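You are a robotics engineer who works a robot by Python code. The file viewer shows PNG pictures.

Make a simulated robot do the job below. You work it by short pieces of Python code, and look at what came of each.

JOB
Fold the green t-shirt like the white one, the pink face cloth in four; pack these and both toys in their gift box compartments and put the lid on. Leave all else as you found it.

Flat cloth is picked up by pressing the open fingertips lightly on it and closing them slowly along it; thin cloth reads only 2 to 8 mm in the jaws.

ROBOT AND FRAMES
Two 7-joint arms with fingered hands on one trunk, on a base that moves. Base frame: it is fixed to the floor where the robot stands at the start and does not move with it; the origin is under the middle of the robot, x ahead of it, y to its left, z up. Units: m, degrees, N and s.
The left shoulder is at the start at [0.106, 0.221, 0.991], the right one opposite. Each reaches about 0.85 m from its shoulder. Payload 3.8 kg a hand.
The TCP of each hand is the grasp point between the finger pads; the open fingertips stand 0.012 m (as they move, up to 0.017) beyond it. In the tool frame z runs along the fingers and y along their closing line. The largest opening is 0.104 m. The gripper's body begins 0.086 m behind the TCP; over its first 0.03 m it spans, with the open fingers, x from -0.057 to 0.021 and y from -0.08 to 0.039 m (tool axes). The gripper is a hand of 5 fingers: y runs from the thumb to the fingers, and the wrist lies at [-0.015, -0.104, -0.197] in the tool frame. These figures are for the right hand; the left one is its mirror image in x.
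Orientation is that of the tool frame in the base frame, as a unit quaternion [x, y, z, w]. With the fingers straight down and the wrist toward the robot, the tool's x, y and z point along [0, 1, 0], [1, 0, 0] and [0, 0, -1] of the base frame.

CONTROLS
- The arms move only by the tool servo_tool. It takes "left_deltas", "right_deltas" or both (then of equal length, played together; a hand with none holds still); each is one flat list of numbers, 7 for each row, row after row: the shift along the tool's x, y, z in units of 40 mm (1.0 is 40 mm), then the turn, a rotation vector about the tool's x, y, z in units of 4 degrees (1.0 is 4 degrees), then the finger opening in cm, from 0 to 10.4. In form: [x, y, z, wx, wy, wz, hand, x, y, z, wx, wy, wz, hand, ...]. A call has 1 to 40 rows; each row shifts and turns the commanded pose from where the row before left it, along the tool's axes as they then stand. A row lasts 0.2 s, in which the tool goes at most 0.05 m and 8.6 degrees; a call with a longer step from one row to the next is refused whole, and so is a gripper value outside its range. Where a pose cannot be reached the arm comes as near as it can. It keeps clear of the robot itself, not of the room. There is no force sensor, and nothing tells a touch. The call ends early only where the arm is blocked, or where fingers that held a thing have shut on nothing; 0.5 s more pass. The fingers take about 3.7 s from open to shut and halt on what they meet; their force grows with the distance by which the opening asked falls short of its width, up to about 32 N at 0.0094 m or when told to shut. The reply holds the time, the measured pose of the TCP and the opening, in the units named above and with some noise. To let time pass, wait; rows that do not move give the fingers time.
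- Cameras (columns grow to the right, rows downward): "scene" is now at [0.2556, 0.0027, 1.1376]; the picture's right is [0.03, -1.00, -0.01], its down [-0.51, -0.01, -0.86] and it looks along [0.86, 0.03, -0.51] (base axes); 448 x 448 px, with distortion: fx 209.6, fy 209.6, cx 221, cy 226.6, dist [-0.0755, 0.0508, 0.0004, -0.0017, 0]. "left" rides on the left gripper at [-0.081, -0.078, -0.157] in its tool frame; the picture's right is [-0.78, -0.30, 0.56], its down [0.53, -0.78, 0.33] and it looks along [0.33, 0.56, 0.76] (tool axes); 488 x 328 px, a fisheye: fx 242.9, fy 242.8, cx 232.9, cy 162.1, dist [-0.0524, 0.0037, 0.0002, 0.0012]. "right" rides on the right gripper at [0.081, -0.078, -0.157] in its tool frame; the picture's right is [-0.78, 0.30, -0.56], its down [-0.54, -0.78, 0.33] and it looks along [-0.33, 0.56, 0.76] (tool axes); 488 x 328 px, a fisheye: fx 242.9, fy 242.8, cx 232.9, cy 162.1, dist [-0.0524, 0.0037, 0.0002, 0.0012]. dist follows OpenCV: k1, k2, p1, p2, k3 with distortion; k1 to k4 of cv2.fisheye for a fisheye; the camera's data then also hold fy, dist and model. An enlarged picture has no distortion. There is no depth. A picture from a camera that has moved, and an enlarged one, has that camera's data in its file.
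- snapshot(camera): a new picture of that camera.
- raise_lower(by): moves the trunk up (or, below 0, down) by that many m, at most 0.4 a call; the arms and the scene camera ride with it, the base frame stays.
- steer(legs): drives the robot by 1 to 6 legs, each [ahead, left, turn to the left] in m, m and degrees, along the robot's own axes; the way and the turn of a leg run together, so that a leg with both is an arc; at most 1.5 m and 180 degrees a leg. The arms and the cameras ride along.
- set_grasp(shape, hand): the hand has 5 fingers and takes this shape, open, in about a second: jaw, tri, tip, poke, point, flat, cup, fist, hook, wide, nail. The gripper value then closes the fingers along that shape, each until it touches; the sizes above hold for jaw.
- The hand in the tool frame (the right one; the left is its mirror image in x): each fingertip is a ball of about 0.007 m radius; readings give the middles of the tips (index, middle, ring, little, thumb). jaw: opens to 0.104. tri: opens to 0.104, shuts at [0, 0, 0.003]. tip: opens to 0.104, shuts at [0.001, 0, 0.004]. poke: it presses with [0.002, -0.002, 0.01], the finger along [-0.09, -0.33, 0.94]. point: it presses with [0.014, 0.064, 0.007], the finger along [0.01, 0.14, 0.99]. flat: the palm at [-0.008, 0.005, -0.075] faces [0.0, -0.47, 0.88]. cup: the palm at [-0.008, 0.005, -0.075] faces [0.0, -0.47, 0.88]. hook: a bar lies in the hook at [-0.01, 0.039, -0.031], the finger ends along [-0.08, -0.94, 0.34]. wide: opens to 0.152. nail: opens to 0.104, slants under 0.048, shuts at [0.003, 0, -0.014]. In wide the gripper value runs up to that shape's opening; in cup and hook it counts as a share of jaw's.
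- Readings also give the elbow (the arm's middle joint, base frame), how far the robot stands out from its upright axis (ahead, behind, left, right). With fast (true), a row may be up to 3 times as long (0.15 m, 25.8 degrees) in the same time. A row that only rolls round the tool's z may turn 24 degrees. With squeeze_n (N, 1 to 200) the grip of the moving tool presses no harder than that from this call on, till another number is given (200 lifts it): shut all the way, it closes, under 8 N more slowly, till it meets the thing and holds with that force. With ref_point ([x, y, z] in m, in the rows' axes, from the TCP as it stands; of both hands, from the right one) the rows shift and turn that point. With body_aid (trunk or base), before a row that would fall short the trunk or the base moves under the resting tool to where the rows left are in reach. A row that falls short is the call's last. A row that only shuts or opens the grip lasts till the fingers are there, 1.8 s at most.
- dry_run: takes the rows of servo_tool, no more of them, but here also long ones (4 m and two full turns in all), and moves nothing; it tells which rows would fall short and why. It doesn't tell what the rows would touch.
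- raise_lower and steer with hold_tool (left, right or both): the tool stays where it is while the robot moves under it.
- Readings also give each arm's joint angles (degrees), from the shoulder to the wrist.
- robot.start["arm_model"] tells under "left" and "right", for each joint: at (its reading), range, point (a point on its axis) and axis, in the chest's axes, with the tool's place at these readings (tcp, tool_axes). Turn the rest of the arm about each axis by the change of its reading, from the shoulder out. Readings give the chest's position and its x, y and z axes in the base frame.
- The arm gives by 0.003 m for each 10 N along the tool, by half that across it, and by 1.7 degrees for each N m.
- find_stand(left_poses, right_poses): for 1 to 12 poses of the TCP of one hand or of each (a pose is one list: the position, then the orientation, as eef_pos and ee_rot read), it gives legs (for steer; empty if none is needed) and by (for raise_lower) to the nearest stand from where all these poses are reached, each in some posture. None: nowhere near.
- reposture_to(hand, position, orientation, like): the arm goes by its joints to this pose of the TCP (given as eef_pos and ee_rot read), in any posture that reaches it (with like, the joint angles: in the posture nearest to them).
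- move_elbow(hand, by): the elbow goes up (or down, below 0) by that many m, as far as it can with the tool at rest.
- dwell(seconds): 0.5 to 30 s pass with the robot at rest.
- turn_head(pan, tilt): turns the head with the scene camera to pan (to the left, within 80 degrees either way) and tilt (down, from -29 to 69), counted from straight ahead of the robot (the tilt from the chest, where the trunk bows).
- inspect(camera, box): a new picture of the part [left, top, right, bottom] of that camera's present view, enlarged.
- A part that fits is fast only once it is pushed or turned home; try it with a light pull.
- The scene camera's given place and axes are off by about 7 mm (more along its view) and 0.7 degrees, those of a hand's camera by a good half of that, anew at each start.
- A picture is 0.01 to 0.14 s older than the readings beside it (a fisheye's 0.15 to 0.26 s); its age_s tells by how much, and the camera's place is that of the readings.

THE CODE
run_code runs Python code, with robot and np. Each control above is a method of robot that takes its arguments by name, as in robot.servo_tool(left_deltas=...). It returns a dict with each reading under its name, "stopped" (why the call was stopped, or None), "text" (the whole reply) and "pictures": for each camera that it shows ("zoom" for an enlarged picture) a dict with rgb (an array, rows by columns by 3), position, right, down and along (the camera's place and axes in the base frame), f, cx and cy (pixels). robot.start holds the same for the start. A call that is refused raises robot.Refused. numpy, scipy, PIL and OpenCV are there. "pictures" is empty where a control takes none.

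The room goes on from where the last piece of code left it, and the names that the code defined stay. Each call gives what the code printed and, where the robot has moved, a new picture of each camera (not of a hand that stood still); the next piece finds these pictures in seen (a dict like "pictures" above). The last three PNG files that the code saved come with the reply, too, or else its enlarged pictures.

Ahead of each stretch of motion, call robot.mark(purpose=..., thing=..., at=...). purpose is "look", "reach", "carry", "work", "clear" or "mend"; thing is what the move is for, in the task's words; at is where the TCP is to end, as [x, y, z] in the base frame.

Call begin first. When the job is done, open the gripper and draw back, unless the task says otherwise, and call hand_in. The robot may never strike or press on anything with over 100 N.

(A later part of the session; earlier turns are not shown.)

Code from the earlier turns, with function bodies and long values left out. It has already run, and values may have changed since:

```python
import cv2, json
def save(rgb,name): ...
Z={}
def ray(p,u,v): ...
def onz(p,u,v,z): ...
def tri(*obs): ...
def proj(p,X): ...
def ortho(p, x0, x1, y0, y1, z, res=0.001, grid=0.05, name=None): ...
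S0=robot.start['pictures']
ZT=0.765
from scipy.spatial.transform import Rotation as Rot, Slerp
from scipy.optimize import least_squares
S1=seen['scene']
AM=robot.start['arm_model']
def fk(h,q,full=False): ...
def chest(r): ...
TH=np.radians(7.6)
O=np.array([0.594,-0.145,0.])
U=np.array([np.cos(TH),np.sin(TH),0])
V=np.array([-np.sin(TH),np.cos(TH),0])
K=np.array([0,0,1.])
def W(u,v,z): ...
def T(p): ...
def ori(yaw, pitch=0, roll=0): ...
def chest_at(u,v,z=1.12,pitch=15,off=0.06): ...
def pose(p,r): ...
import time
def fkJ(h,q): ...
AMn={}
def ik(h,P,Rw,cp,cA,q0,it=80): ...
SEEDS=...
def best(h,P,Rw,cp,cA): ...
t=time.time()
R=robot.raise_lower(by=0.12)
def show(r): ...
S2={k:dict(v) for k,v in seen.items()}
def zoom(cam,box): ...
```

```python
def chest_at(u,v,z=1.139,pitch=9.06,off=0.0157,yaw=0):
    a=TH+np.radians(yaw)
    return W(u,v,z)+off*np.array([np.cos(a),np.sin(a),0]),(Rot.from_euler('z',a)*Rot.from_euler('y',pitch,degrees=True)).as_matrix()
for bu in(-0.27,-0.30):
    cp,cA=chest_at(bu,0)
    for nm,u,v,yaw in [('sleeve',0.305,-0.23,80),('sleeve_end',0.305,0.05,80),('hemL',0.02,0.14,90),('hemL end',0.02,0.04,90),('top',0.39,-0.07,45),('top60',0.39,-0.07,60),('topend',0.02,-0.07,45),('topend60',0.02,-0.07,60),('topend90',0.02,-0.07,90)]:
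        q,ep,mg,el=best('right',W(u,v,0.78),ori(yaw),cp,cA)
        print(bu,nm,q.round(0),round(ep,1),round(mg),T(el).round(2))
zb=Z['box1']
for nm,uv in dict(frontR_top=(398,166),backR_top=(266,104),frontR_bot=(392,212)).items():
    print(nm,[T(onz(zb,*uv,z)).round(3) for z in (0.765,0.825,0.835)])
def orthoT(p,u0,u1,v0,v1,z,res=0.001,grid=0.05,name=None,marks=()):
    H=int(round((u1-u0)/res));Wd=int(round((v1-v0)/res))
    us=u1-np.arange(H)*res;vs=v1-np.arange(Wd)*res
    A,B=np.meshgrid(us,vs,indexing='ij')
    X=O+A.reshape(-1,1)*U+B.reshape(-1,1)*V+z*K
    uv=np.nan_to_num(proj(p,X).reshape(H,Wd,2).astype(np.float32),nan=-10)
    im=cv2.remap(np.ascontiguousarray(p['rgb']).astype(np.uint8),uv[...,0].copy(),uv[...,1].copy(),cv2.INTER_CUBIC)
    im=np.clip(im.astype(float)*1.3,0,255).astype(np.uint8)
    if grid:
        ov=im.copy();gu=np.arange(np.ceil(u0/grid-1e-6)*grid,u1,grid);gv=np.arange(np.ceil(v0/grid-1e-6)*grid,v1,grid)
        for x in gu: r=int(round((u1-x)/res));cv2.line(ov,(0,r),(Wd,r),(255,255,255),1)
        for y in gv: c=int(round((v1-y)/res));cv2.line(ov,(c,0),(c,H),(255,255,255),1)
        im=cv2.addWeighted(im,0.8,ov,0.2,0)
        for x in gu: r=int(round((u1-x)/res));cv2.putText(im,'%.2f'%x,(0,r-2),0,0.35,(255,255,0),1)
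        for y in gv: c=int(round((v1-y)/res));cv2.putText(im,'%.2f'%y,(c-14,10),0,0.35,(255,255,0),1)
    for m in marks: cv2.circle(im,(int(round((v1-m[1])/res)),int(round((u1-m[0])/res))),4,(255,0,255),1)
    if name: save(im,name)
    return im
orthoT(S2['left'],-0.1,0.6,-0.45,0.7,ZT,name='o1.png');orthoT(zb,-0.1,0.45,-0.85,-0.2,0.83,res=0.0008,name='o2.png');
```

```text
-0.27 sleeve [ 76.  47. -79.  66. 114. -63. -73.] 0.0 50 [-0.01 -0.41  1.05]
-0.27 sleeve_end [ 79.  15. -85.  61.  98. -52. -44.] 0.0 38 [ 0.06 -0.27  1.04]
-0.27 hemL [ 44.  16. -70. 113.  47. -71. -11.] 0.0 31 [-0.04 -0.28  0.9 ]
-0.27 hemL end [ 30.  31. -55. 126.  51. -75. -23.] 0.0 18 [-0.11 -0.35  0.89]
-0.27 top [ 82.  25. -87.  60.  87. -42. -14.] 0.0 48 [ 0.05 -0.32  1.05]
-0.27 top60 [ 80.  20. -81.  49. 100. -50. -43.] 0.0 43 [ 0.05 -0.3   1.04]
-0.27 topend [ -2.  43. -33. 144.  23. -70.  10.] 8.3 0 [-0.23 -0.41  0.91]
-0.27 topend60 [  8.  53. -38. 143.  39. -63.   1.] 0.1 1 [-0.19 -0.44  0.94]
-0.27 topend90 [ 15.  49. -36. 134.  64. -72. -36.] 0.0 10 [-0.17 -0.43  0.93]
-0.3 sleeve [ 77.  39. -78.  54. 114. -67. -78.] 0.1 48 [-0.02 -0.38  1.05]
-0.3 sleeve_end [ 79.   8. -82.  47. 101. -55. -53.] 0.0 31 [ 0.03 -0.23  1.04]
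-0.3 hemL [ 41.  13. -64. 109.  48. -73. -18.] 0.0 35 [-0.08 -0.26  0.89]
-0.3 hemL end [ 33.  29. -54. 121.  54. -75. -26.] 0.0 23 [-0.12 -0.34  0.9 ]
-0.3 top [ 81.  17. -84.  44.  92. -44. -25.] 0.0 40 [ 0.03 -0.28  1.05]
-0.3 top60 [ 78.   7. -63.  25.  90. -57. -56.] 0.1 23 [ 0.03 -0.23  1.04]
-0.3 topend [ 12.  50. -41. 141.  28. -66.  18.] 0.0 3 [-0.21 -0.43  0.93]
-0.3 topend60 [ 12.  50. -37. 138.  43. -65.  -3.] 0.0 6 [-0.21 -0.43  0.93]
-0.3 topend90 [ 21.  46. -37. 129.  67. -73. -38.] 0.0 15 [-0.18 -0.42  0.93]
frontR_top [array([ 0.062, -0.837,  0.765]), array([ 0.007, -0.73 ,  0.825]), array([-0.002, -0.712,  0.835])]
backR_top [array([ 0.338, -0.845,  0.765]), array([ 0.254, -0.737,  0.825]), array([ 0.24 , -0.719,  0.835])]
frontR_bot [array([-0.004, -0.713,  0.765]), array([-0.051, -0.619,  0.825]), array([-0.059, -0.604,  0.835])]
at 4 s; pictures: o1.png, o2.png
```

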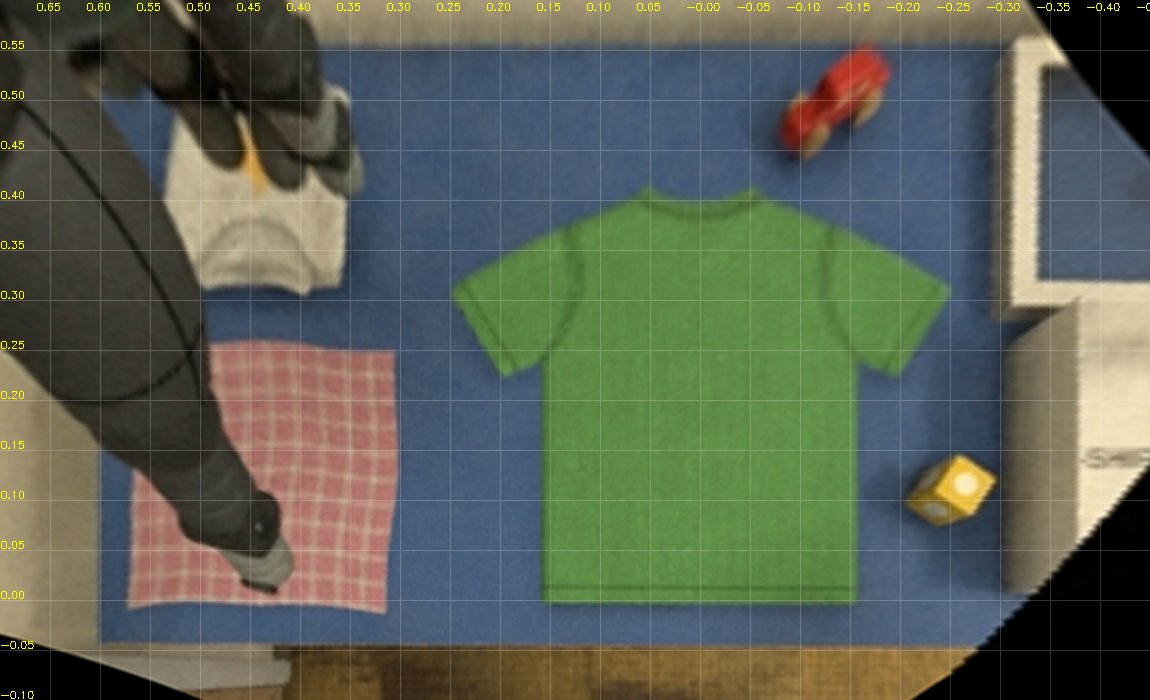

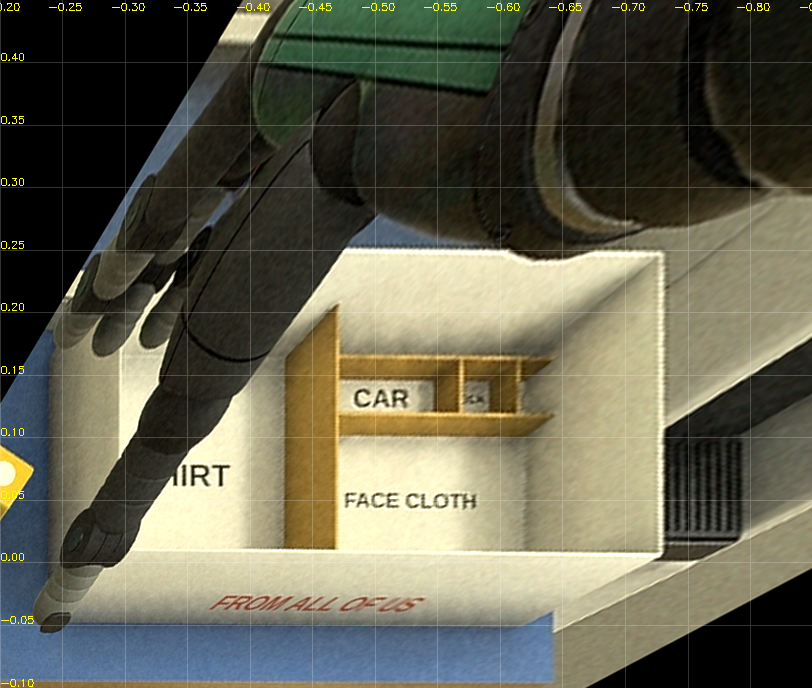

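```python
def leg_to(r,u,v,yaw=0):
    x,y,hd=r['robot x, y, heading'];hd=np.radians(hd);tgt=W(u,v,0)[:2];th=TH+np.radians(yaw)-hd
    d=tgt-np.array([x,y]);a=-(hd+th/2);c,s=np.cos(a),np.sin(a)
    k=np.sinc(th/2/np.pi)
    return [float((c*d[0]-s*d[1])/k),float((s*d[0]+c*d[1])/k),float(np.degrees(th))]
lg=leg_to(R,-0.295,0);print(lg)
robot.mark(purpose="reach",thing="green t-shirt",at=[float(x) for x in W(0.284,0.098,1.139)])
R=robot.steer(legs=[lg]);show(R)
R=robot.turn_head(pan=0,tilt=48);print(T(list(R['robot x, y, heading'][:2])+[0]))
```

```text
[0.28778873406137273, -0.20503403933321085, 7.499999999999999]
t 7.1 stopped None base [0.2967, -0.1913, 7.7] chest [0.3137, -0.1851, 1.1392] [0.979, 0.1307, -0.1562] out [0.65, 0.36, 0.4, 0.55] travel [-0.212, 0.244]
left T [0.2799 0.0954 1.1408] w 0.1037 q [94.9, 25.2, -49.0, 90.3, 51.9, -107.0, 46.2] elb [0.031 0.323 1.133]
right T [ 0.1403 -0.2377  1.0627] w 0.1037 q [4.3, 118.8, 23.7, 131.6, 93.0, -60.8, 56.8] elb [-0.205 -0.474  1.281]
[-0.3009 -0.0066  0.    ]
at 9 s; pictures: scene, right, left
```

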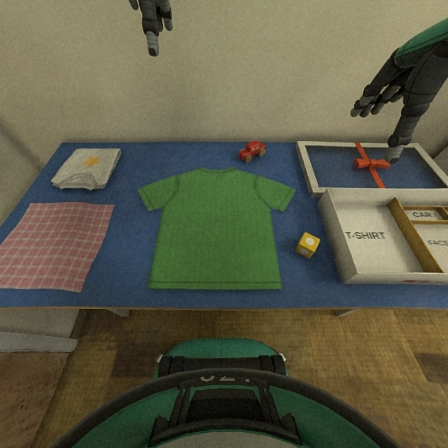

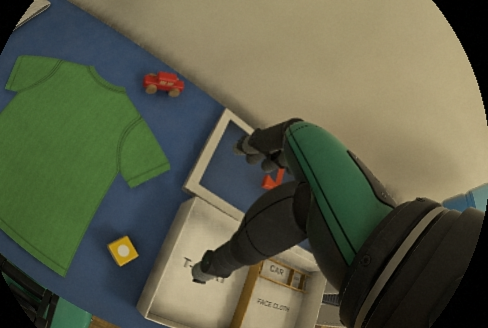

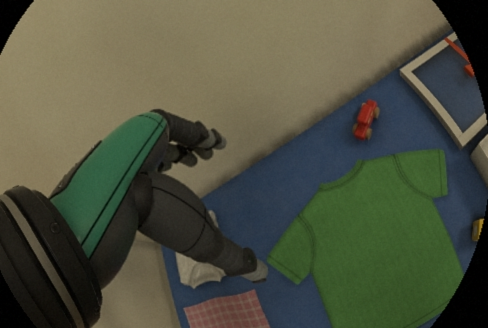

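```python
S3={k:dict(v) for k,v in seen.items()}
Z['sh3']=zoom('scene',[130,140,310,320])
Z['wh3']=zoom('scene',[45,130,125,210])
Z['bx3']=zoom('scene',[290,135,448,293])
Z['pk3']=zoom('scene',[0,185,125,310])
Z['shR3']=zoom('right',[0,45,240,285])
Z['shL3']=zoom('left',[255,100,483,328])
orthoT(Z['sh3'],-0.08,0.58,-0.33,0.33,ZT,name='o1.png',res=0.0008)
orthoT(Z['wh3'],0.27,0.57,0.3,0.6,ZT+0.015,name='o2.png',res=0.0005)
save(cv2.resize(Z['wh3']['rgb'],None,fx=1.6,fy=1.6,interpolation=cv2.INTER_CUBIC),'o3.png')
```

```text
at 9 s; pictures: o1.png, o2.png, o3.png
```

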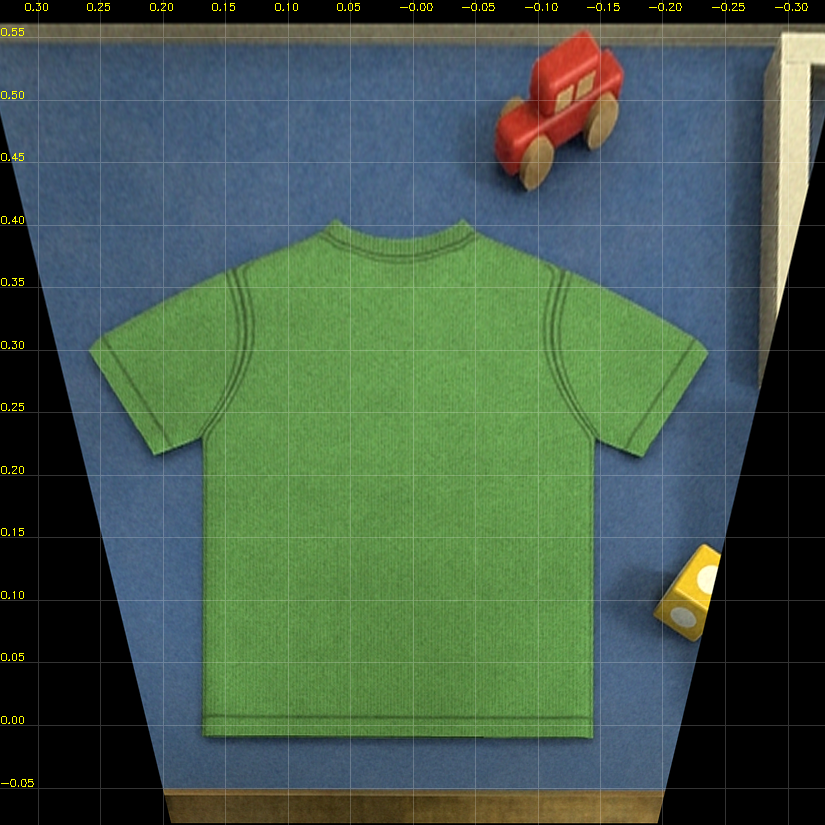

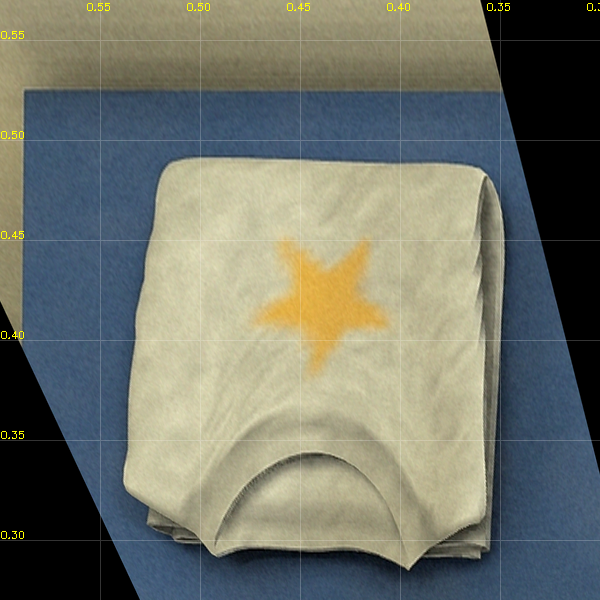

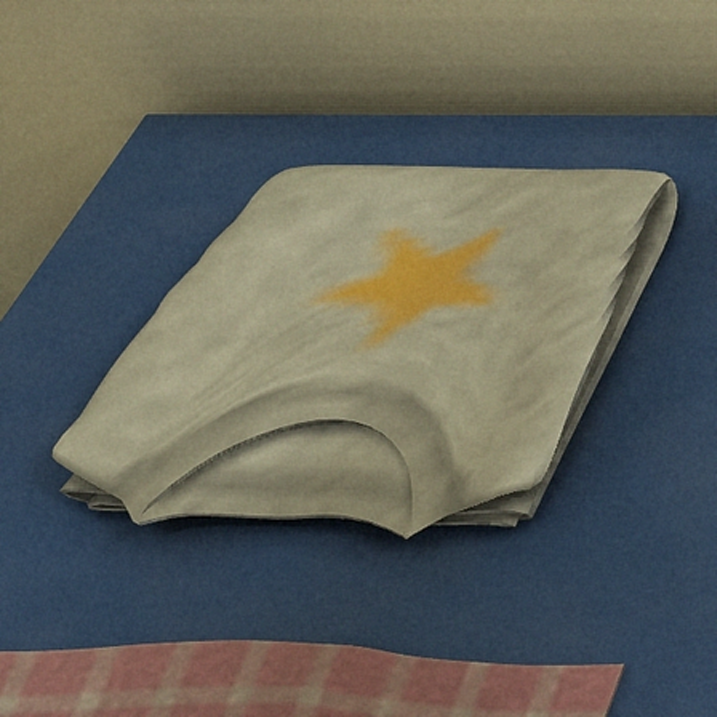

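```python
def rays(p,uv):
    uv=np.asarray(uv,float);f=p['f'];fy=p.get('fy',f)
    x=(uv[:,0]-p['cx'])/f;y=(uv[:,1]-p['cy'])/fy
    if p.get('model')=='fisheye':
        td=np.hypot(x,y);th=td.copy();k=p['dist']
        for _ in range(20): th=td/(1+k[0]*th**2+k[1]*th**4+k[2]*th**6+k[3]*th**8)
        s=np.sin(th)/np.maximum(td,1e-9);d=np.stack([x*s,y*s,np.cos(th)],1)
    elif p.get('model')=='radial':
        Km=np.array([[f,0,p['cx']],[0,fy,p['cy']],[0,0,1.]])
        q=cv2.undistortPointsIter(uv.reshape(-1,1,2),Km,np.array(p['dist'],float),None,None,(3,100,1e-9)).reshape(-1,2)
        d=np.c_[q,np.ones(len(q))]
    else: d=np.stack([x,y,np.ones(len(x))],1)
    return d
def gmask(rgb):
    a=rgb.astype(float);r,g,b=a[...,0],a[...,1],a[...,2]
    return (g-b)/(a.sum(2)+10), (g-r)/(a.sum(2)+10)
def contour(p,up=4):
    a=cv2.resize(np.ascontiguousarray(p['rgb']),None,fx=up,fy=up,interpolation=cv2.INTER_CUBIC)
    a=cv2.GaussianBlur(a,(0,0),up*0.6)
    gb,gr=gmask(a);m=((gb>0.08)&(gr>0.05)&(a[...,0]>0.45*a[...,1])).astype(np.uint8)
    cs,_=cv2.findContours(m,cv2.RETR_EXTERNAL,cv2.CHAIN_APPROX_NONE);c=max(cs,key=cv2.contourArea)[:,0,:].astype(float)
    c=(c+0.5)/up-0.5;H,Wd=p['rgb'].shape[:2]
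    ok=(c[:,0]>3)&(c[:,1]>3)&(c[:,0]<Wd-4)&(c[:,1]<H-4)
    return c[ok]
views=[('scene',Z['sh3']),('scene',S0['scene']),('scene',S1),('scene',S2['scene']),('left',S0['left']),('left',S2['left']),('left',S3['left']),('right',S0['right']),('right',S2['right']),('right',S3['right'])]
CV=[]
for c,p in views:
    cc=contour(p);cc=cc[::max(1,len(cc)//150)];CV.append((c,p,rays(p,cc)))
def camM(p): return np.stack([p['right'],p['down'],p['along']],1)
def back(p,d,par,z):
    M=camM(p);o=np.array(p['position'])+M@par[3:];w=d@(M@Rot.from_rotvec(par[:3]).as_matrix()).T
    X=o+w*((z-o[2])/w[:,2])[:,None]-O
    return np.stack([X@U,X@V],1)
ref=back(Z['sh3'],rays(Z['sh3'],contour(Z['sh3'])),np.zeros(6),ZT)
from scipy.spatial import cKDTree
refd=rays(Z['sh3'],contour(Z['sh3']))
def res(x,det=False):
    P={'scene':x[0:6],'left':x[6:12],'right':x[12:18]};z=x[18]
    rf=back(Z['sh3'],refd,P['scene'],z);tr=cKDTree(rf);tg=np.roll(rf,-8,0)-np.roll(rf,8,0);n=np.stack([tg[:,1],-tg[:,0]],1);n/=np.linalg.norm(n,axis=1)[:,None]+1e-12
    out=[]
    for i,(c,p,d) in enumerate(CV[1:]):
        X=back(p,d,P[c],z)+x[19+2*i:21+2*i];_,j=tr.query(X);out.append(((X-rf[j])*n[j]).sum(1))
    if det: return out,rf
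    pr=np.r_[x[0:3]/0.007,x[3:6]/0.005,x[6:9]/0.005,x[9:12]/0.003,x[12:15]/0.005,x[15:18]/0.003,x[19:]/0.002]
    e=np.concatenate(out)/0.002
    e=e/np.sqrt(np.sqrt(1+e*e))*0.4
    return np.r_[e,pr]
x0=np.zeros(19+18);x0[18]=ZT
s=least_squares(res,x0,x_scale=0.01,diff_step=None);x=s.x
for i,c in enumerate(['scene','left','right']): print(c,np.degrees(x[6*i:6*i+3]).round(2),(x[6*i+3:6*i+6]*1000).round(1))
print('z',x[18],(x[19:]*1000).round(1))
o,rf=res(x,True);print([round(np.median(np.abs(e))*1000,1) for e in o]);print(rf.min(0),rf.max(0))
Cv=np.linalg.inv(s.jac.T@s.jac);print('sd z',np.sqrt(Cv[18,18]))
```

```text
scene [0.03 0.22 0.16] [-1.4 -2.3  3. ]
left [-0.09  0.02  0.32] [3.9 3.4 2.6]
right [ 0.51  0.38 -0.02] [ 3.8 -1.2 -6.9]
z 0.7833614061960155 [-1.  -0.3  0.4  0.9  0.8  0.7 -0.7 -0.1 -0.7 -0.1  0.4  0.2  0.7 -0.5 -1.2  0.1 -0.3  0.5]
[np.float64(0.4), np.float64(0.3), np.float64(0.4), np.float64(0.3), np.float64(0.4), np.float64(0.4), np.float64(0.5), np.float64(0.8), np.float64(0.3)]
[-0.0129 -0.2272] [0.3855 0.2459]
sd z 0.0017498916494794409
at 9 s; pictures: none, as the robot has not moved
```

```python
CAL={'scene':x[0:6].copy(),'left':x[6:12].copy(),'right':x[12:18].copy()}
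def cor(p,c):
    if p.get('cor'): return p
    q=dict(p);M=camM(p);q['position']=np.array(p['position'])+M@CAL[c][3:];M2=M@Rot.from_rotvec(CAL[c][:3]).as_matrix()
    q['right'],q['down'],q['along']=M2[:,0],M2[:,1],M2[:,2];q['cor']=True;return q
def zoom(cam,box):
    return cor(robot.inspect(camera=cam,box=[int(b) for b in box])['pictures']['zoom'],cam)
ZT=0.781
orthoT(cor(Z['sh3'],'scene'),-0.08,0.56,-0.3,0.3,0.783,name='o1.png',res=0.0008)
orthoT(cor(S3['scene'],'scene'),-0.1,0.58,-0.75,0.62,ZT,name='o2.png',res=0.0012)
orthoT(cor(Z['wh3'],'scene'),0.25,0.55,0.3,0.6,ZT+0.015,name='o3.png',res=0.0005);
```

```text
at 9 s; pictures: o1.png, o2.png, o3.png
```

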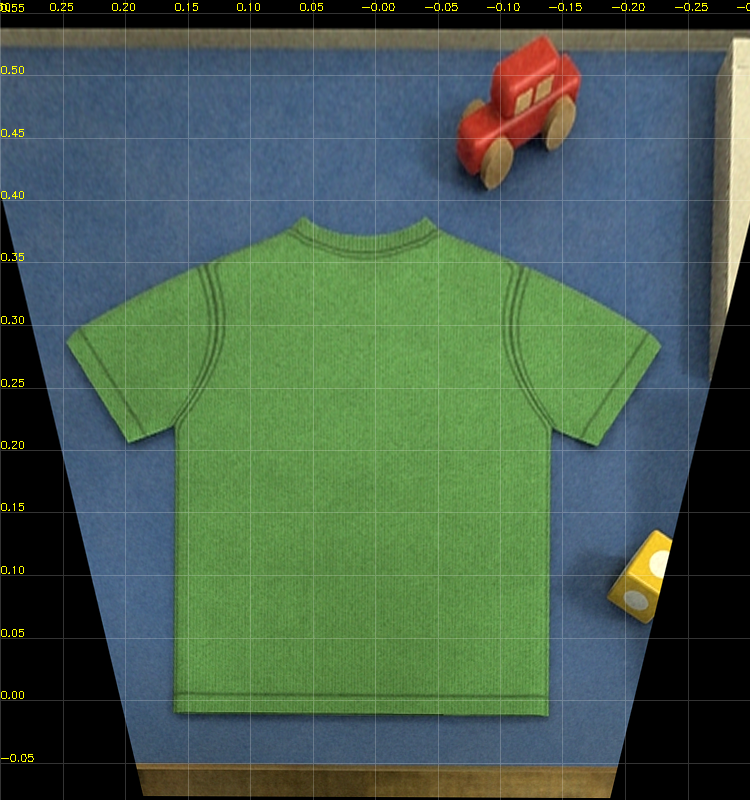

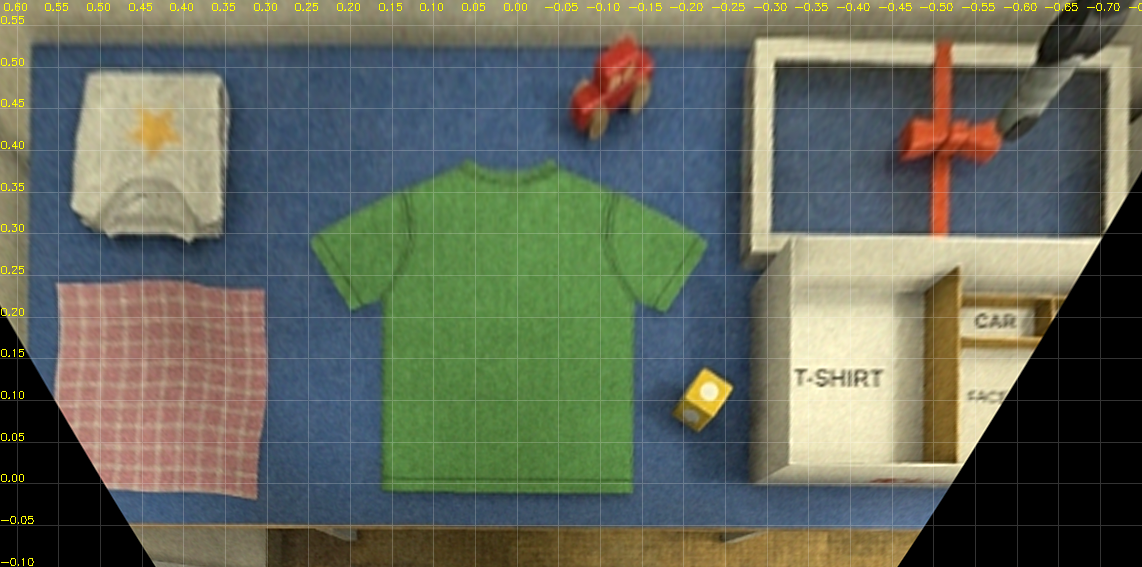

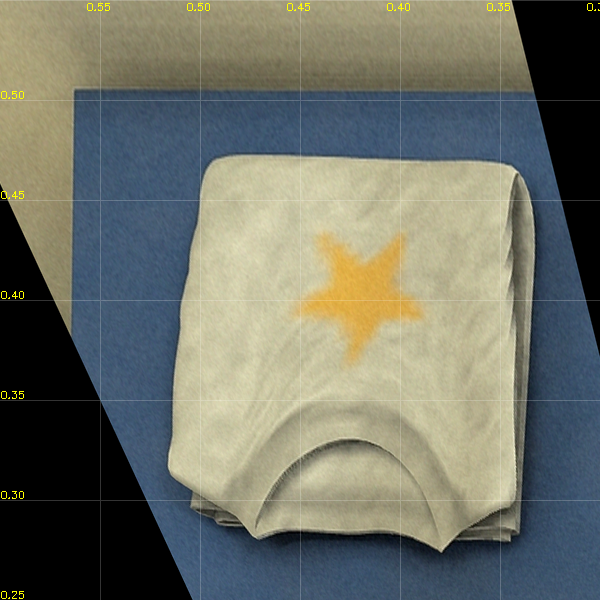

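```python
from scipy.interpolate import CubicSpline, PchipInterpolator
HS=('left','right')
CMD={}
def sync(r,hs=HS):
    for h in hs: CMD[h]=[np.array(r[h+'_eef_pos']),Rot.from_quat(r[h+'_ee_rot']),CMD[h][2] if h in CMD else 10.4]
sync(R)
def mkrows(h,seq,start=None):
    p,Rr,_=start or CMD[h];out=[]
    for P,Q,g in seq:
        d=Rr.inv().apply(P-p)/0.04;w=np.degrees((Rr.inv()*Q).as_rotvec())/4
        out+= [float(a) for a in np.r_[d,w,np.clip(g,0,15.2)]];p,Rr=P,Q
    return out
def ease(n,a=0.25):
    t=(np.arange(400)+0.5)/400;v=np.minimum(1,np.minimum(t,1-t)/a);v=v*v*(3-2*v)+0.12;s=np.r_[0,np.cumsum(v)];s/=s[-1]
    return np.interp(np.arange(1,n+1)/n,np.linspace(0,1,401),s)
def curve(h,wps,start=None,knots=None):
    # wps: list of (pos,rot,open); smooth curve from the commanded pose
    st=start or CMD[h];pts=[st]+list(wps)
    P=np.array([w[0] for w in pts]);Q=Rot.concatenate([w[1] for w in pts]);G=np.array([w[2] for w in pts],float)
    if knots is None:
        dl=np.maximum(np.linalg.norm(np.diff(P,axis=0),axis=1),np.array([(Q[i].inv()*Q[i+1]).magnitude() for i in range(len(pts)-1)])*0.3)+1e-4
        kn=np.r_[0,np.cumsum(dl)]/dl.sum()
    else: kn=np.array(knots,float)
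    Pt=np.array([T(p) for p in P]);fp=PchipInterpolator(kn,Pt);sl=Slerp(kn,Q)
    return lambda s:(W(*fp(s)),sl(min(1,max(0,s))),float(np.interp(s,kn,G)))
def sample(fs,vmax=0.04,wmax=7.5,nmin=2,a=0.25):
    for n in range(nmin,200):
        ss=ease(n,a);seqs={h:[f(s) for s in ss] for h,f in fs.items()};ok=True
        for h,f in fs.items():
            q=[f(0)]+seqs[h]
            for A,B in zip(q,q[1:]):
                if np.linalg.norm(A[0]-B[0])>vmax or np.degrees((A[1].inv()*B[1]).magnitude())>wmax: ok=False;break
            if not ok: break
        if ok: return seqs
def plan(left=None,right=None,knots=None,**kw):
    fs={h:curve(h,w,knots=knots) for h,w in(('left',left),('right',right)) if w}
    return sample(fs,**kw)
def dry(seqs):
    n=len(next(iter(seqs.values())));k=1 if n<=40 else int(np.ceil(n/40))
    r=robot.dry_run(**{h+'_deltas':mkrows(h,s[::-1][::k][::-1]) for h,s in seqs.items()});print('dry',n,r['text'])
TIPS=[]
def run(seqs,quiet=False,**kw):
    global R
    n=len(next(iter(seqs.values())))
    for i in range(0,n,40):
        R=robot.servo_tool(**{h+'_deltas':mkrows(h,s[i:i+40]) for h,s in seqs.items()},**kw)
        for h,s in seqs.items(): CMD[h]=list(s[i:i+40][-1])
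        if R['stopped']: print('STOPPED',R['stopped']);print(R['text'][:600]);break
    for h in seqs:
        e=T(R[h+'_eef_pos'])-T(CMD[h][0]);er=np.degrees((CMD[h][1].inv()*Rot.from_quat(R[h+'_ee_rot'])).as_rotvec())
        ft=np.array(R[h+'_fingertips']);TIPS.append((h,R[h+'_gripper_width'],ft))
        if not quiet: print(h,'t',R['t'],'T',T(R[h+'_eef_pos']),'err mm',(e*1000).round(1),'rot',er.round(1),'w',R[h+'_gripper_width'],'\n   tips',ft[[0,1,2,4]].round(4).tolist(),'\n   q',R[h+'_joint angles'],'elb',T(R[h+'_elbow']).round(3))
    return R
sq=plan(left=[(W(0.279,0.20,0.93),ori(-75),4.2),(W(0.279,0.216,0.82),ori(-90),4.2)],right=[(W(0.03,0.10,0.90),ori(75),4.2),(W(0.010,0.128,0.82),ori(90),4.2)],knots=[0,0.75,1])
dry(sq)
```

```text
dry 21 right hand would fall short: row 13, 14, 15, 16, 17, 18, 19 (row 13: joint 1, 2 at its end (1 is at the shoulder); short by 0.025 m and 6.0 degrees; another posture of the arm reaches the last pose; with body_aid the robot looks for a place from which the rows are in reach)
left fingertips at the last pose, as now bent (base frame): [[0.844, 0.048, 0.818], [0.861, 0.049, 0.817], [0.878, 0.05, 0.821], [0.892, 0.055, 0.84], [0.834, 0.165, 0.819]]
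right fingertips at the last pose, as now bent (base frame): [[0.573, 0.04, 0.817], [0.59, 0.043, 0.816], [0.606, 0.045, 0.82], [0.622, 0.045, 0.839], [0.594, -0.075, 0.818]]
at 9 s; pictures: scene
```

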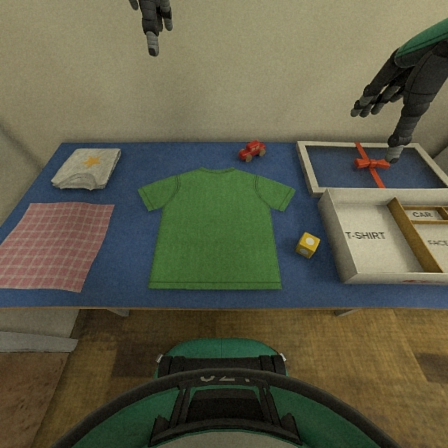

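```python
cp,cA=chest(R)
Pt,Qt=W(0.03,0.05,0.93),ori(70)
for s in SEEDS[:4]:
    q,ep,mg,el=ik('right',Pt,Qt,cp,cA,s);print(q.round(0),round(ep,1),round(mg),T(el).round(2))
qR=ik('right',Pt,Qt,cp,cA,[60,30,-65,110,55,-75,0])[0];q0=np.array(R['right_joint angles']);print(qR)
for s in np.linspace(0,1,8):
    p,A,pts,_=fkJ('right',q0+(qR-q0)*s);print(T(cp+cA@p).round(3),T(cp+cA@pts[3]).round(2),(cA@A)[:,2].round(2))
```

```text
[ 52.  24. -52. 133.  54. -90.  12.] 0.1 11 [-0.04 -0.32  0.94]
[ 92.  38. -85. 133.  70. -60.  28.] 0.0 11 [ 0.   -0.38  1.11]
[ 76.  36. -72. 133.  65. -71.  23.] 0.2 11 [-0.01 -0.37  1.04]
[ 59.  29. -58. 133.  58. -84.  16.] 0.0 11 [-0.03 -0.34  0.97]
[ 61.1946  29.8271 -58.9633 132.748   59.3157 -82.6181  16.9488]
[ 0.14  -0.238  1.062] [-0.2  -0.47  1.28] [-0.01 -0.01 -1.  ]
[ 0.136 -0.274  1.035] [-0.22 -0.5   1.22] [-0.04  0.06 -1.  ]
[ 0.131 -0.274  0.998] [-0.22 -0.52  1.16] [-0.09  0.12 -0.99]
[ 0.127 -0.239  0.961] [-0.2  -0.51  1.09] [-0.15  0.16 -0.98]
[ 0.12  -0.177  0.935] [-0.16 -0.49  1.04] [-0.19  0.17 -0.97]
[ 0.103 -0.1    0.924] [-0.12 -0.45  1.  ] [-0.19  0.13 -0.97]
[ 0.074 -0.021  0.925] [-0.07 -0.41  0.98] [-0.13  0.07 -0.99]
[0.03 0.05 0.93] [-0.02 -0.35  0.98] [ 0.  0. -1.]
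at 9 s; pictures: none, as the robot has not moved
```

```python
def mark(p,t,P): robot.mark(purpose=p,thing=t,at=[float(a) for a in P])
def repost(h,P,Q,like):
    global R
    R=robot.reposture_to(hand=h,position=[float(a) for a in P],orientation=[float(a) for a in Q.as_quat()],like=[float(a) for a in like])
    CMD[h][0]=np.array(P);CMD[h][1]=Q
    print(h,'repost',R['stopped'],T(R[h+'_eef_pos']),R[h+'_joint angles'])
mark("reach","green t-shirt",W(0.010,0.128,0.82))
repost('right',Pt,Qt,qR)
sq=plan(left=[(W(0.279,0.20,0.93),ori(-75),4.2),(W(0.279,0.216,0.82),ori(-90),4.2)],right=[(W(0.014,0.118,0.86),ori(86),4.2),(W(0.010,0.128,0.82),ori(90),4.2)],knots=[0,0.75,1])
d=robot.dry_run(**{h+'_deltas':mkrows(h,s) for h,s in sq.items()});print(d['text'])
if 'fall short' not in d['text'].replace('no row','') or 'would fall short: row' not in d['text']: run(sq)
```

```text
right repost None [0.0303 0.0499 0.9295] [60.6, 29.3, -58.5, 132.8, 58.8, -83.5, 16.7]
every row is in reach
left fingertips at the last pose, as now bent (base frame): [[0.844, 0.048, 0.817], [0.861, 0.049, 0.816], [0.878, 0.051, 0.821], [0.892, 0.055, 0.84], [0.834, 0.165, 0.819]]
right fingertips at the last pose, as now bent (base frame): [[0.573, 0.04, 0.817], [0.59, 0.043, 0.816], [0.607, 0.045, 0.82], [0.622, 0.045, 0.839], [0.595, -0.075, 0.818]]
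left t 15.7 T [0.2795 0.2159 0.82  ] err mm [ 0.5 -0.1  0. ] rot [-0.1 -0.  -0.1] w 0.0411 
   tips [[-0.0063, 0.0282, 0.004], [0.011, 0.0283, 0.0038], [0.0277, 0.0289, -0.0004], [-0.0004, -0.0286, 0.003]] 
   q [62.1, 35.5, -41.9, 63.2, 88.9, -86.9, -75.9] elb [-0.031  0.371  1.001]
right t 15.7 T [0.0098 0.128  0.8193] err mm [-0.2  0.  -0.7] rot [0.2 0.  0.1] w 0.041 
   tips [[0.0061, 0.0281, 0.0046], [-0.0111, 0.0278, 0.0043], [-0.0263, 0.0286, 0.0005], [0.0009, -0.0293, 0.0031]] 
   q [55.5, 18.9, -72.8, 115.3, 55.6, -69.6, -5.6] elb [-0.031 -0.292  0.943]
at 16 s; pictures: scene, right, left
```

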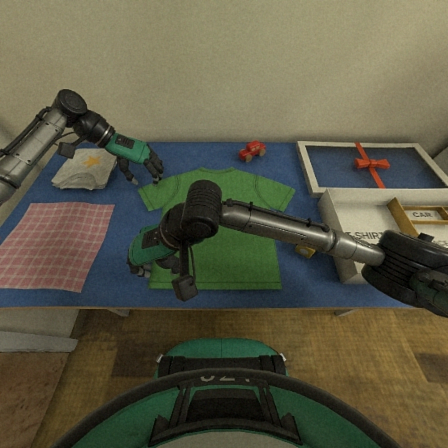

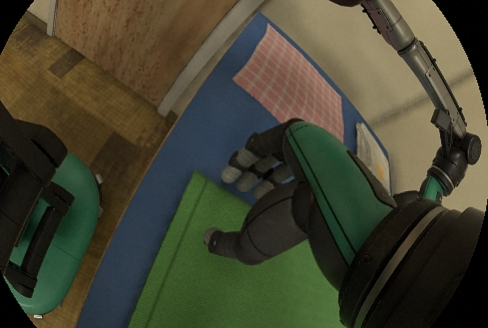

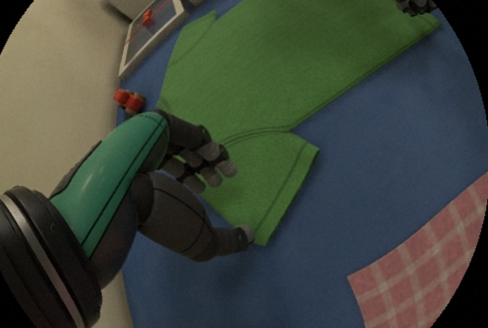

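```python
def tipsW(r,h):
    return np.array(r[h+'_eef_pos'])+Rot.from_quat(r[h+'_ee_rot']).apply(np.array(r[h+'_fingertips']))
def tipsT(r,h): return np.array([T(p) for p in tipsW(r,h)])
def cur(c): return cor(robot.snapshot(camera=c)['pictures'][c],c)
zl=zoom('left',[190,120,340,270]);zr=zoom('right',[150,130,290,270])
a=orthoT(zl,0.17,0.37,0.12,0.30,0.783,res=0.0004,grid=0.02,marks=tipsT(R,'left'))
b=orthoT(zr,-0.06,0.14,0.04,0.22,0.783,res=0.0004,grid=0.02,marks=tipsT(R,'right'))
save(np.hstack([a,b]),'o1.png')
for z,h in((zl,'left'),(zr,'right')):
    im=z['rgb'].copy()
    for uv in proj(z,tipsW(R,h)): cv2.circle(im,(int(uv[0]),int(uv[1])),3,(255,0,255),1)
    save(im,'z%s.png'%h)
S4={k:dict(v) for k,v in seen.items()}
```

```text
at 16 s; pictures: o1.png, zleft.png, zright.png
```

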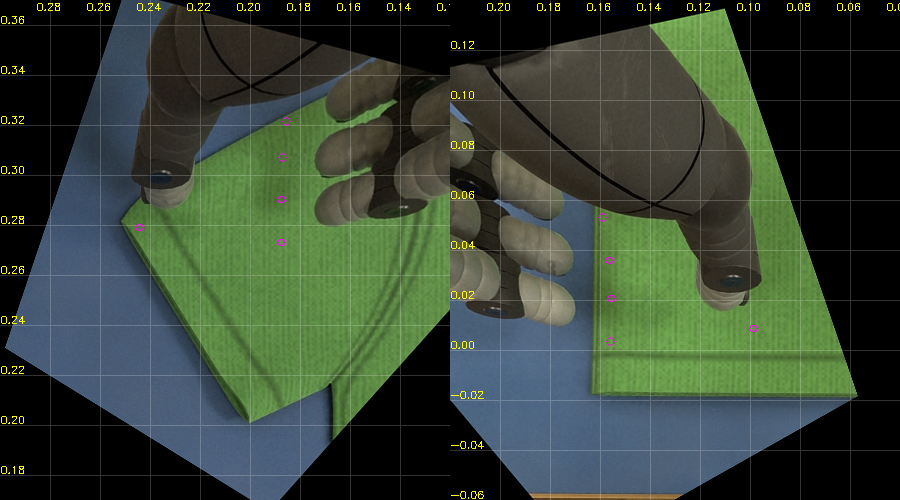

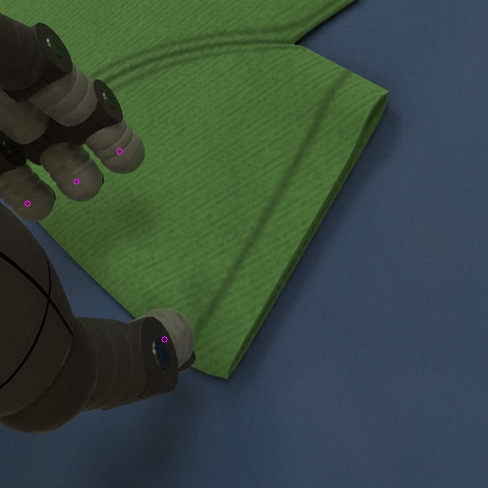

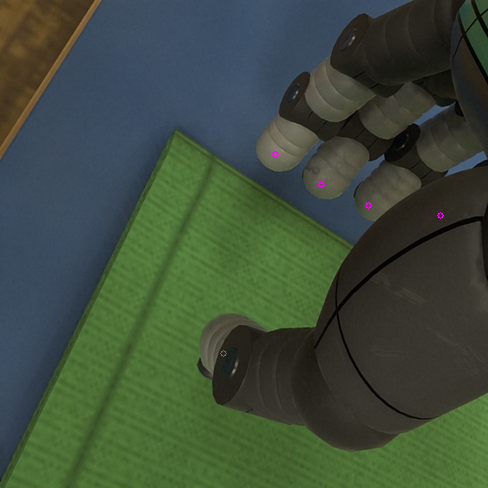

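```python
mark("reach","green t-shirt",W(0.276,0.2115,0.792))
run(plan(left=[(W(0.276,0.2115,0.797),ori(-90),4.2)],right=[(W(0.003,0.128,0.797),ori(90),4.2)],vmax=0.008))
def touch(hs,step=0.003,zmin=0.775,thr=0.0012):
    act=list(hs)
    while act:
        sq={h:[(CMD[h][0]-K*step,CMD[h][1],CMD[h][2])] for h in act};run(sq,quiet=True)
        for h in list(act):
            e=R[h+'_eef_pos'][2]-CMD[h][0][2];ft=np.array(R[h+'_fingertips'])
            print(h,'cmd z %.4f err %.1f'%(CMD[h][0][2],e*1000),'tips z',ft[:,2],'y',ft[[0,1,4],1],'w',R[h+'_gripper_width'])
            if e>thr or CMD[h][0][2]<zmin or ft[[0,1,4],2].mean()<0.002: act.remove(h)
        if R['stopped']: break
touch(HS,zmin=0.786)
```

```text
left t 17.0 T [0.2764 0.2121 0.7964] err mm [ 0.4  0.6 -0.6] rot [ 0.   0.  -0.2] w 0.0411 
   tips [[-0.0063, 0.0282, 0.004], [0.011, 0.0283, 0.0038], [0.0277, 0.0289, -0.0004], [-0.0004, -0.0286, 0.003]] 
   q [60.0, 34.8, -42.2, 62.6, 88.1, -84.8, -77.3] elb [-0.035  0.369  0.993]
right t 17.0 T [0.003  0.1284 0.7962] err mm [ 0.   0.4 -0.8] rot [0.2 0.  0.1] w 0.041 
   tips [[0.0061, 0.0281, 0.0046], [-0.0111, 0.0278, 0.0043], [-0.0263, 0.0286, 0.0005], [0.0009, -0.0293, 0.0031]] 
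   q [53.3, 19.5, -74.7, 114.5, 53.1, -67.2, -6.2] elb [-0.039 -0.294  0.935]
left cmd z 0.7940 err 0.1 tips z [ 0.004   0.0038 -0.0004 -0.0118  0.003 ] y [ 0.0282  0.0283 -0.0286] w 0.0411
right cmd z 0.7940 err 0.0 tips z [ 0.0046  0.0043  0.0005 -0.012   0.0031] y [ 0.0281  0.0278 -0.0293] w 0.041
left cmd z 0.7910 err 0.5 tips z [ 0.004   0.0038 -0.0004 -0.0118  0.003 ] y [ 0.0282  0.0283 -0.0286] w 0.0413
right cmd z 0.7910 err 0.0 tips z [ 0.0046  0.0043  0.0005 -0.012   0.0031] y [ 0.0281  0.0278 -0.0293] w 0.041
left cmd z 0.7880 err 3.1 tips z [ 0.004   0.0038 -0.0004 -0.0118  0.003 ] y [ 0.0282  0.0283 -0.0286] w 0.0414
right cmd z 0.7880 err 1.9 tips z [ 0.0046  0.0043  0.0005 -0.012   0.0031] y [ 0.0281  0.0278 -0.0293] w 0.0413
at 19 s; pictures: scene, right, left
```

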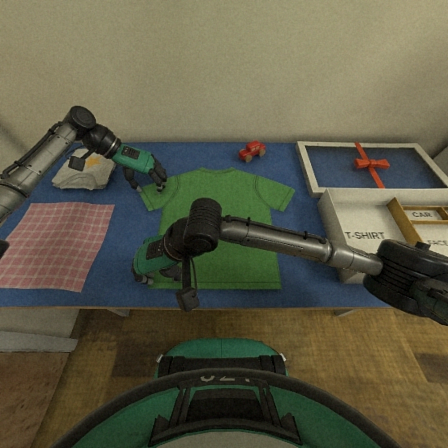

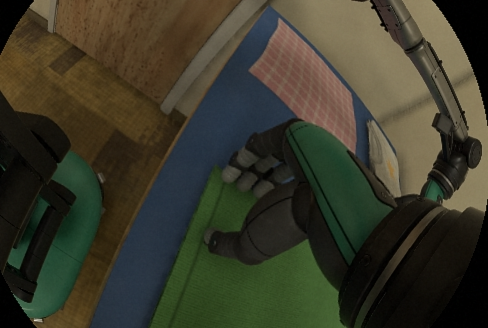

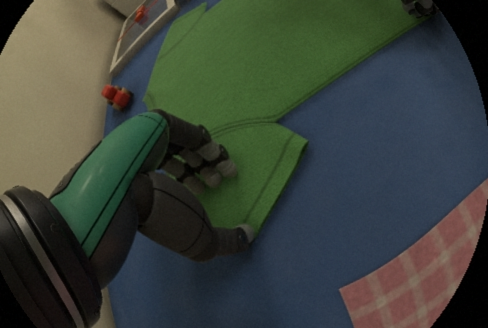

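```python
def closeseq(h,shift,g1=0.0,step=0.42,dz=0,hold=2):
    p,Q,g0=CMD[h];n=int(np.ceil((g0-g1)/step-1e-6))
    s=[(p+np.array(shift)*(i+1)/n+K*dz*min(1,(i+1)/2),Q,g0+(g1-g0)*(i+1)/n) for i in range(n)]
    return s+[s[-1]]*hold
mark("work","green t-shirt",W(0.276,0.1925,0.789))
run({'left':closeseq('left',-V*0.019,dz=0.001),'right':closeseq('right',-V*0.019)})
zl=zoom('left',[170,130,310,270]);zr=zoom('right',[160,130,300,270])
```

```text
left t 21.6 T [0.2761 0.1928 0.7915] err mm [0.1 0.3 2.5] rot [-0.2  0.1 -0.2] w 0.0035 
   tips [[-0.0071, 0.0118, 0.0051], [0.0123, 0.0074, 0.0022], [0.027, 0.0044, -0.0003], [-0.0021, 0.001, -0.001]] 
   q [59.5, 33.1, -42.6, 63.2, 87.1, -83.5, -75.8] elb [-0.032  0.362  0.988]
right t 21.6 T [0.0034 0.1096 0.7903] err mm [0.4 0.6 2.3] rot [-0.1 -0.2  0.1] w 0.003 
   tips [[0.0046, 0.0119, 0.0053], [-0.0116, 0.0068, 0.0036], [-0.027, 0.0047, 0.0008], [0.0012, -0.0015, -0.0014]] 
   q [52.1, 23.4, -74.3, 116.7, 53.8, -65.8, -7.9] elb [-0.047 -0.314  0.935]
at 22 s; pictures: scene, right, left, 042_zoom.png, 043_zoom.png
```

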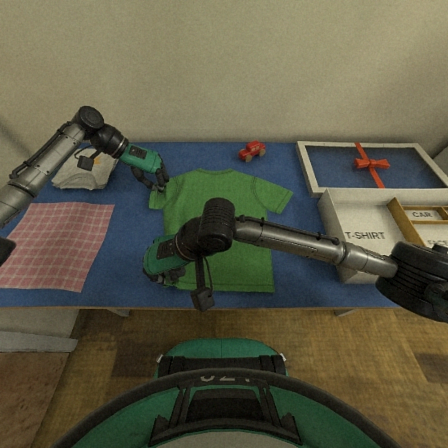

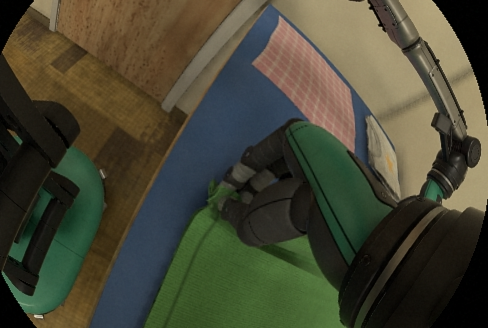

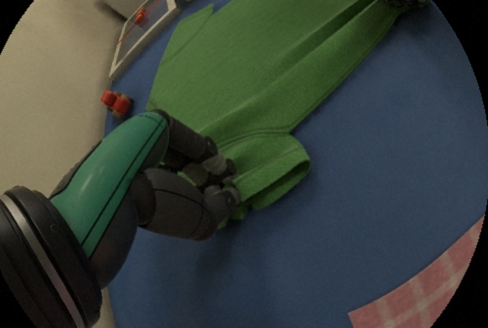

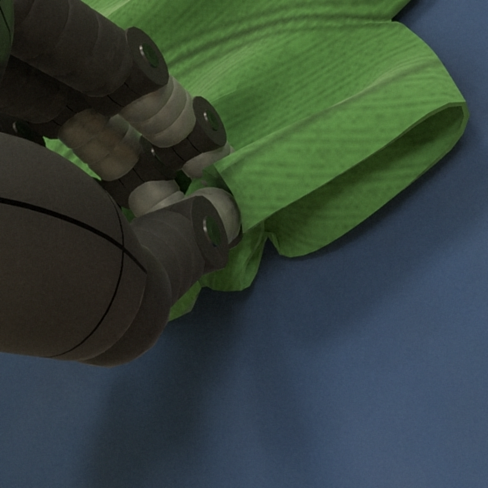

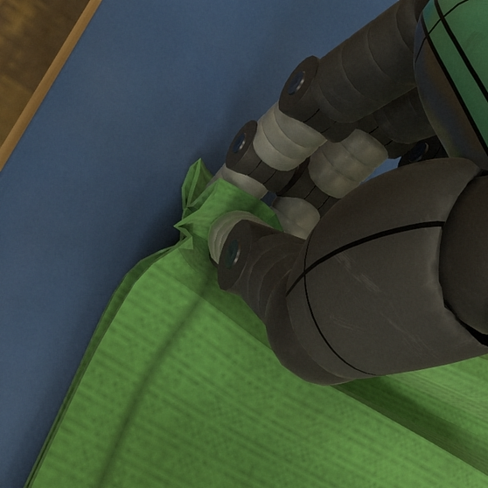

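```python
z=zoom('scene',[130,140,310,320])
orthoT(z,-0.08,0.46,-0.28,0.3,0.783,name='o1.png',res=0.0007,marks=[T(R[h+'_eef_pos']) for h in HS]);
```

```text
at 25 s; pictures: o1.png
```

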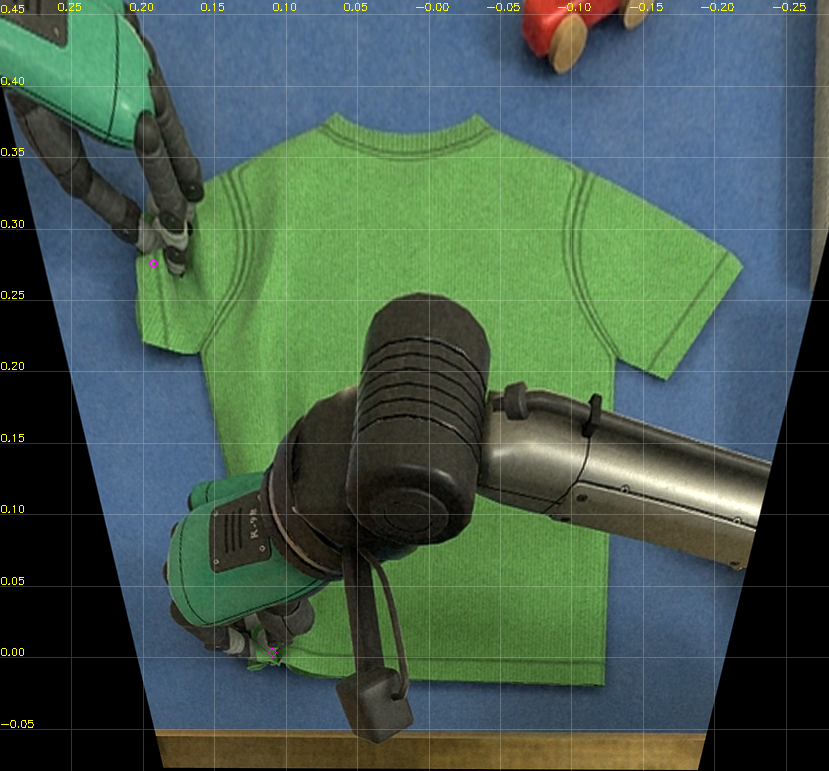

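```python
def simel(seqs,every=3):
    cp,cA=chest(R)
    for h,s in seqs.items():
        q=np.array(R[h+'_joint angles']);o=[]
        for P,Q,g in s:
            q,ep,mg,el=ik(h,P,Q,cp,cA,q);o.append((T(el),mg,ep,q))
        print(h,'elbow min z',min(a[0][2] for a in o).round(3),'end',o[-1][0].round(3),'margin',round(min(a[1] for a in o)),'err',round(max(a[2] for a in o),1),'q',q.round(0))
sq=plan(left=[(W(0.276,0.172,0.838),ori(-90,-5),0),(W(0.275,0.102,0.872),ori(-90,-12),0)],right=[(W(0.003,0.108,0.812),ori(90,5),0),(W(0.003,0.094,0.826),ori(90,12),0)],knots=[0,0.45,1],vmax=0.014)
simel(sq);dry(sq)
mark("work","green t-shirt",W(0.275,0.005,0.805))
run(sq)
zl=zoom('left',[150,100,350,300]);zr=zoom('right',[130,110,330,310])
```

```text
left elbow min z 0.989 end [0.007 0.318 1.021] margin 25 err 0.2 q [ 71.  24. -51.  71.  77. -90. -54.]
right elbow min z 0.935 end [-0.072 -0.361  0.939] margin 20 err 0.1 q [ 48.  33. -68. 124.  61. -56. -14.]
dry 15 every row is in reach
left fingertips at the last pose, as now bent (base frame): [[0.847, -0.019, 0.865], [0.866, -0.011, 0.868], [0.88, -0.006, 0.872], [0.897, -0.008, 0.883], [0.851, -0.009, 0.873]]
right fingertips at the last pose, as now bent (base frame): [[0.577, -0.04, 0.823], [0.596, -0.043, 0.824], [0.612, -0.046, 0.826], [0.626, -0.045, 0.838], [0.584, -0.051, 0.827]]
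left t 29.6 T [0.2745 0.1026 0.8722] err mm [-0.5  0.6  0.2] rot [-0.3 -0.1 -0.2] w 0.0005 
   tips [[-0.0087, 0.012, 0.0054], [0.0106, 0.0059, 0.0031], [0.0266, 0.002, -0.0001], [-0.0027, 0.0012, -0.0011]] 
   q [70.8, 25.0, -50.7, 71.6, 77.5, -89.8, -53.9] elb [0.006 0.321 1.021]
right t 29.6 T [0.0032 0.0945 0.8252] err mm [ 0.2  0.5 -0.8] rot [-0.1  0.1  0.1] w 0.0002 
   tips [[0.0055, 0.0115, 0.0047], [-0.0138, 0.0059, 0.0035], [-0.0274, 0.0008, 0.0], [0.0003, 0.0014, -0.0008]] 
   q [47.9, 33.1, -68.3, 124.3, 60.9, -55.6, -14.2] elb [-0.072 -0.361  0.939]
at 30 s; pictures: scene, right, left, 048_zoom.png, 049_zoom.png
```

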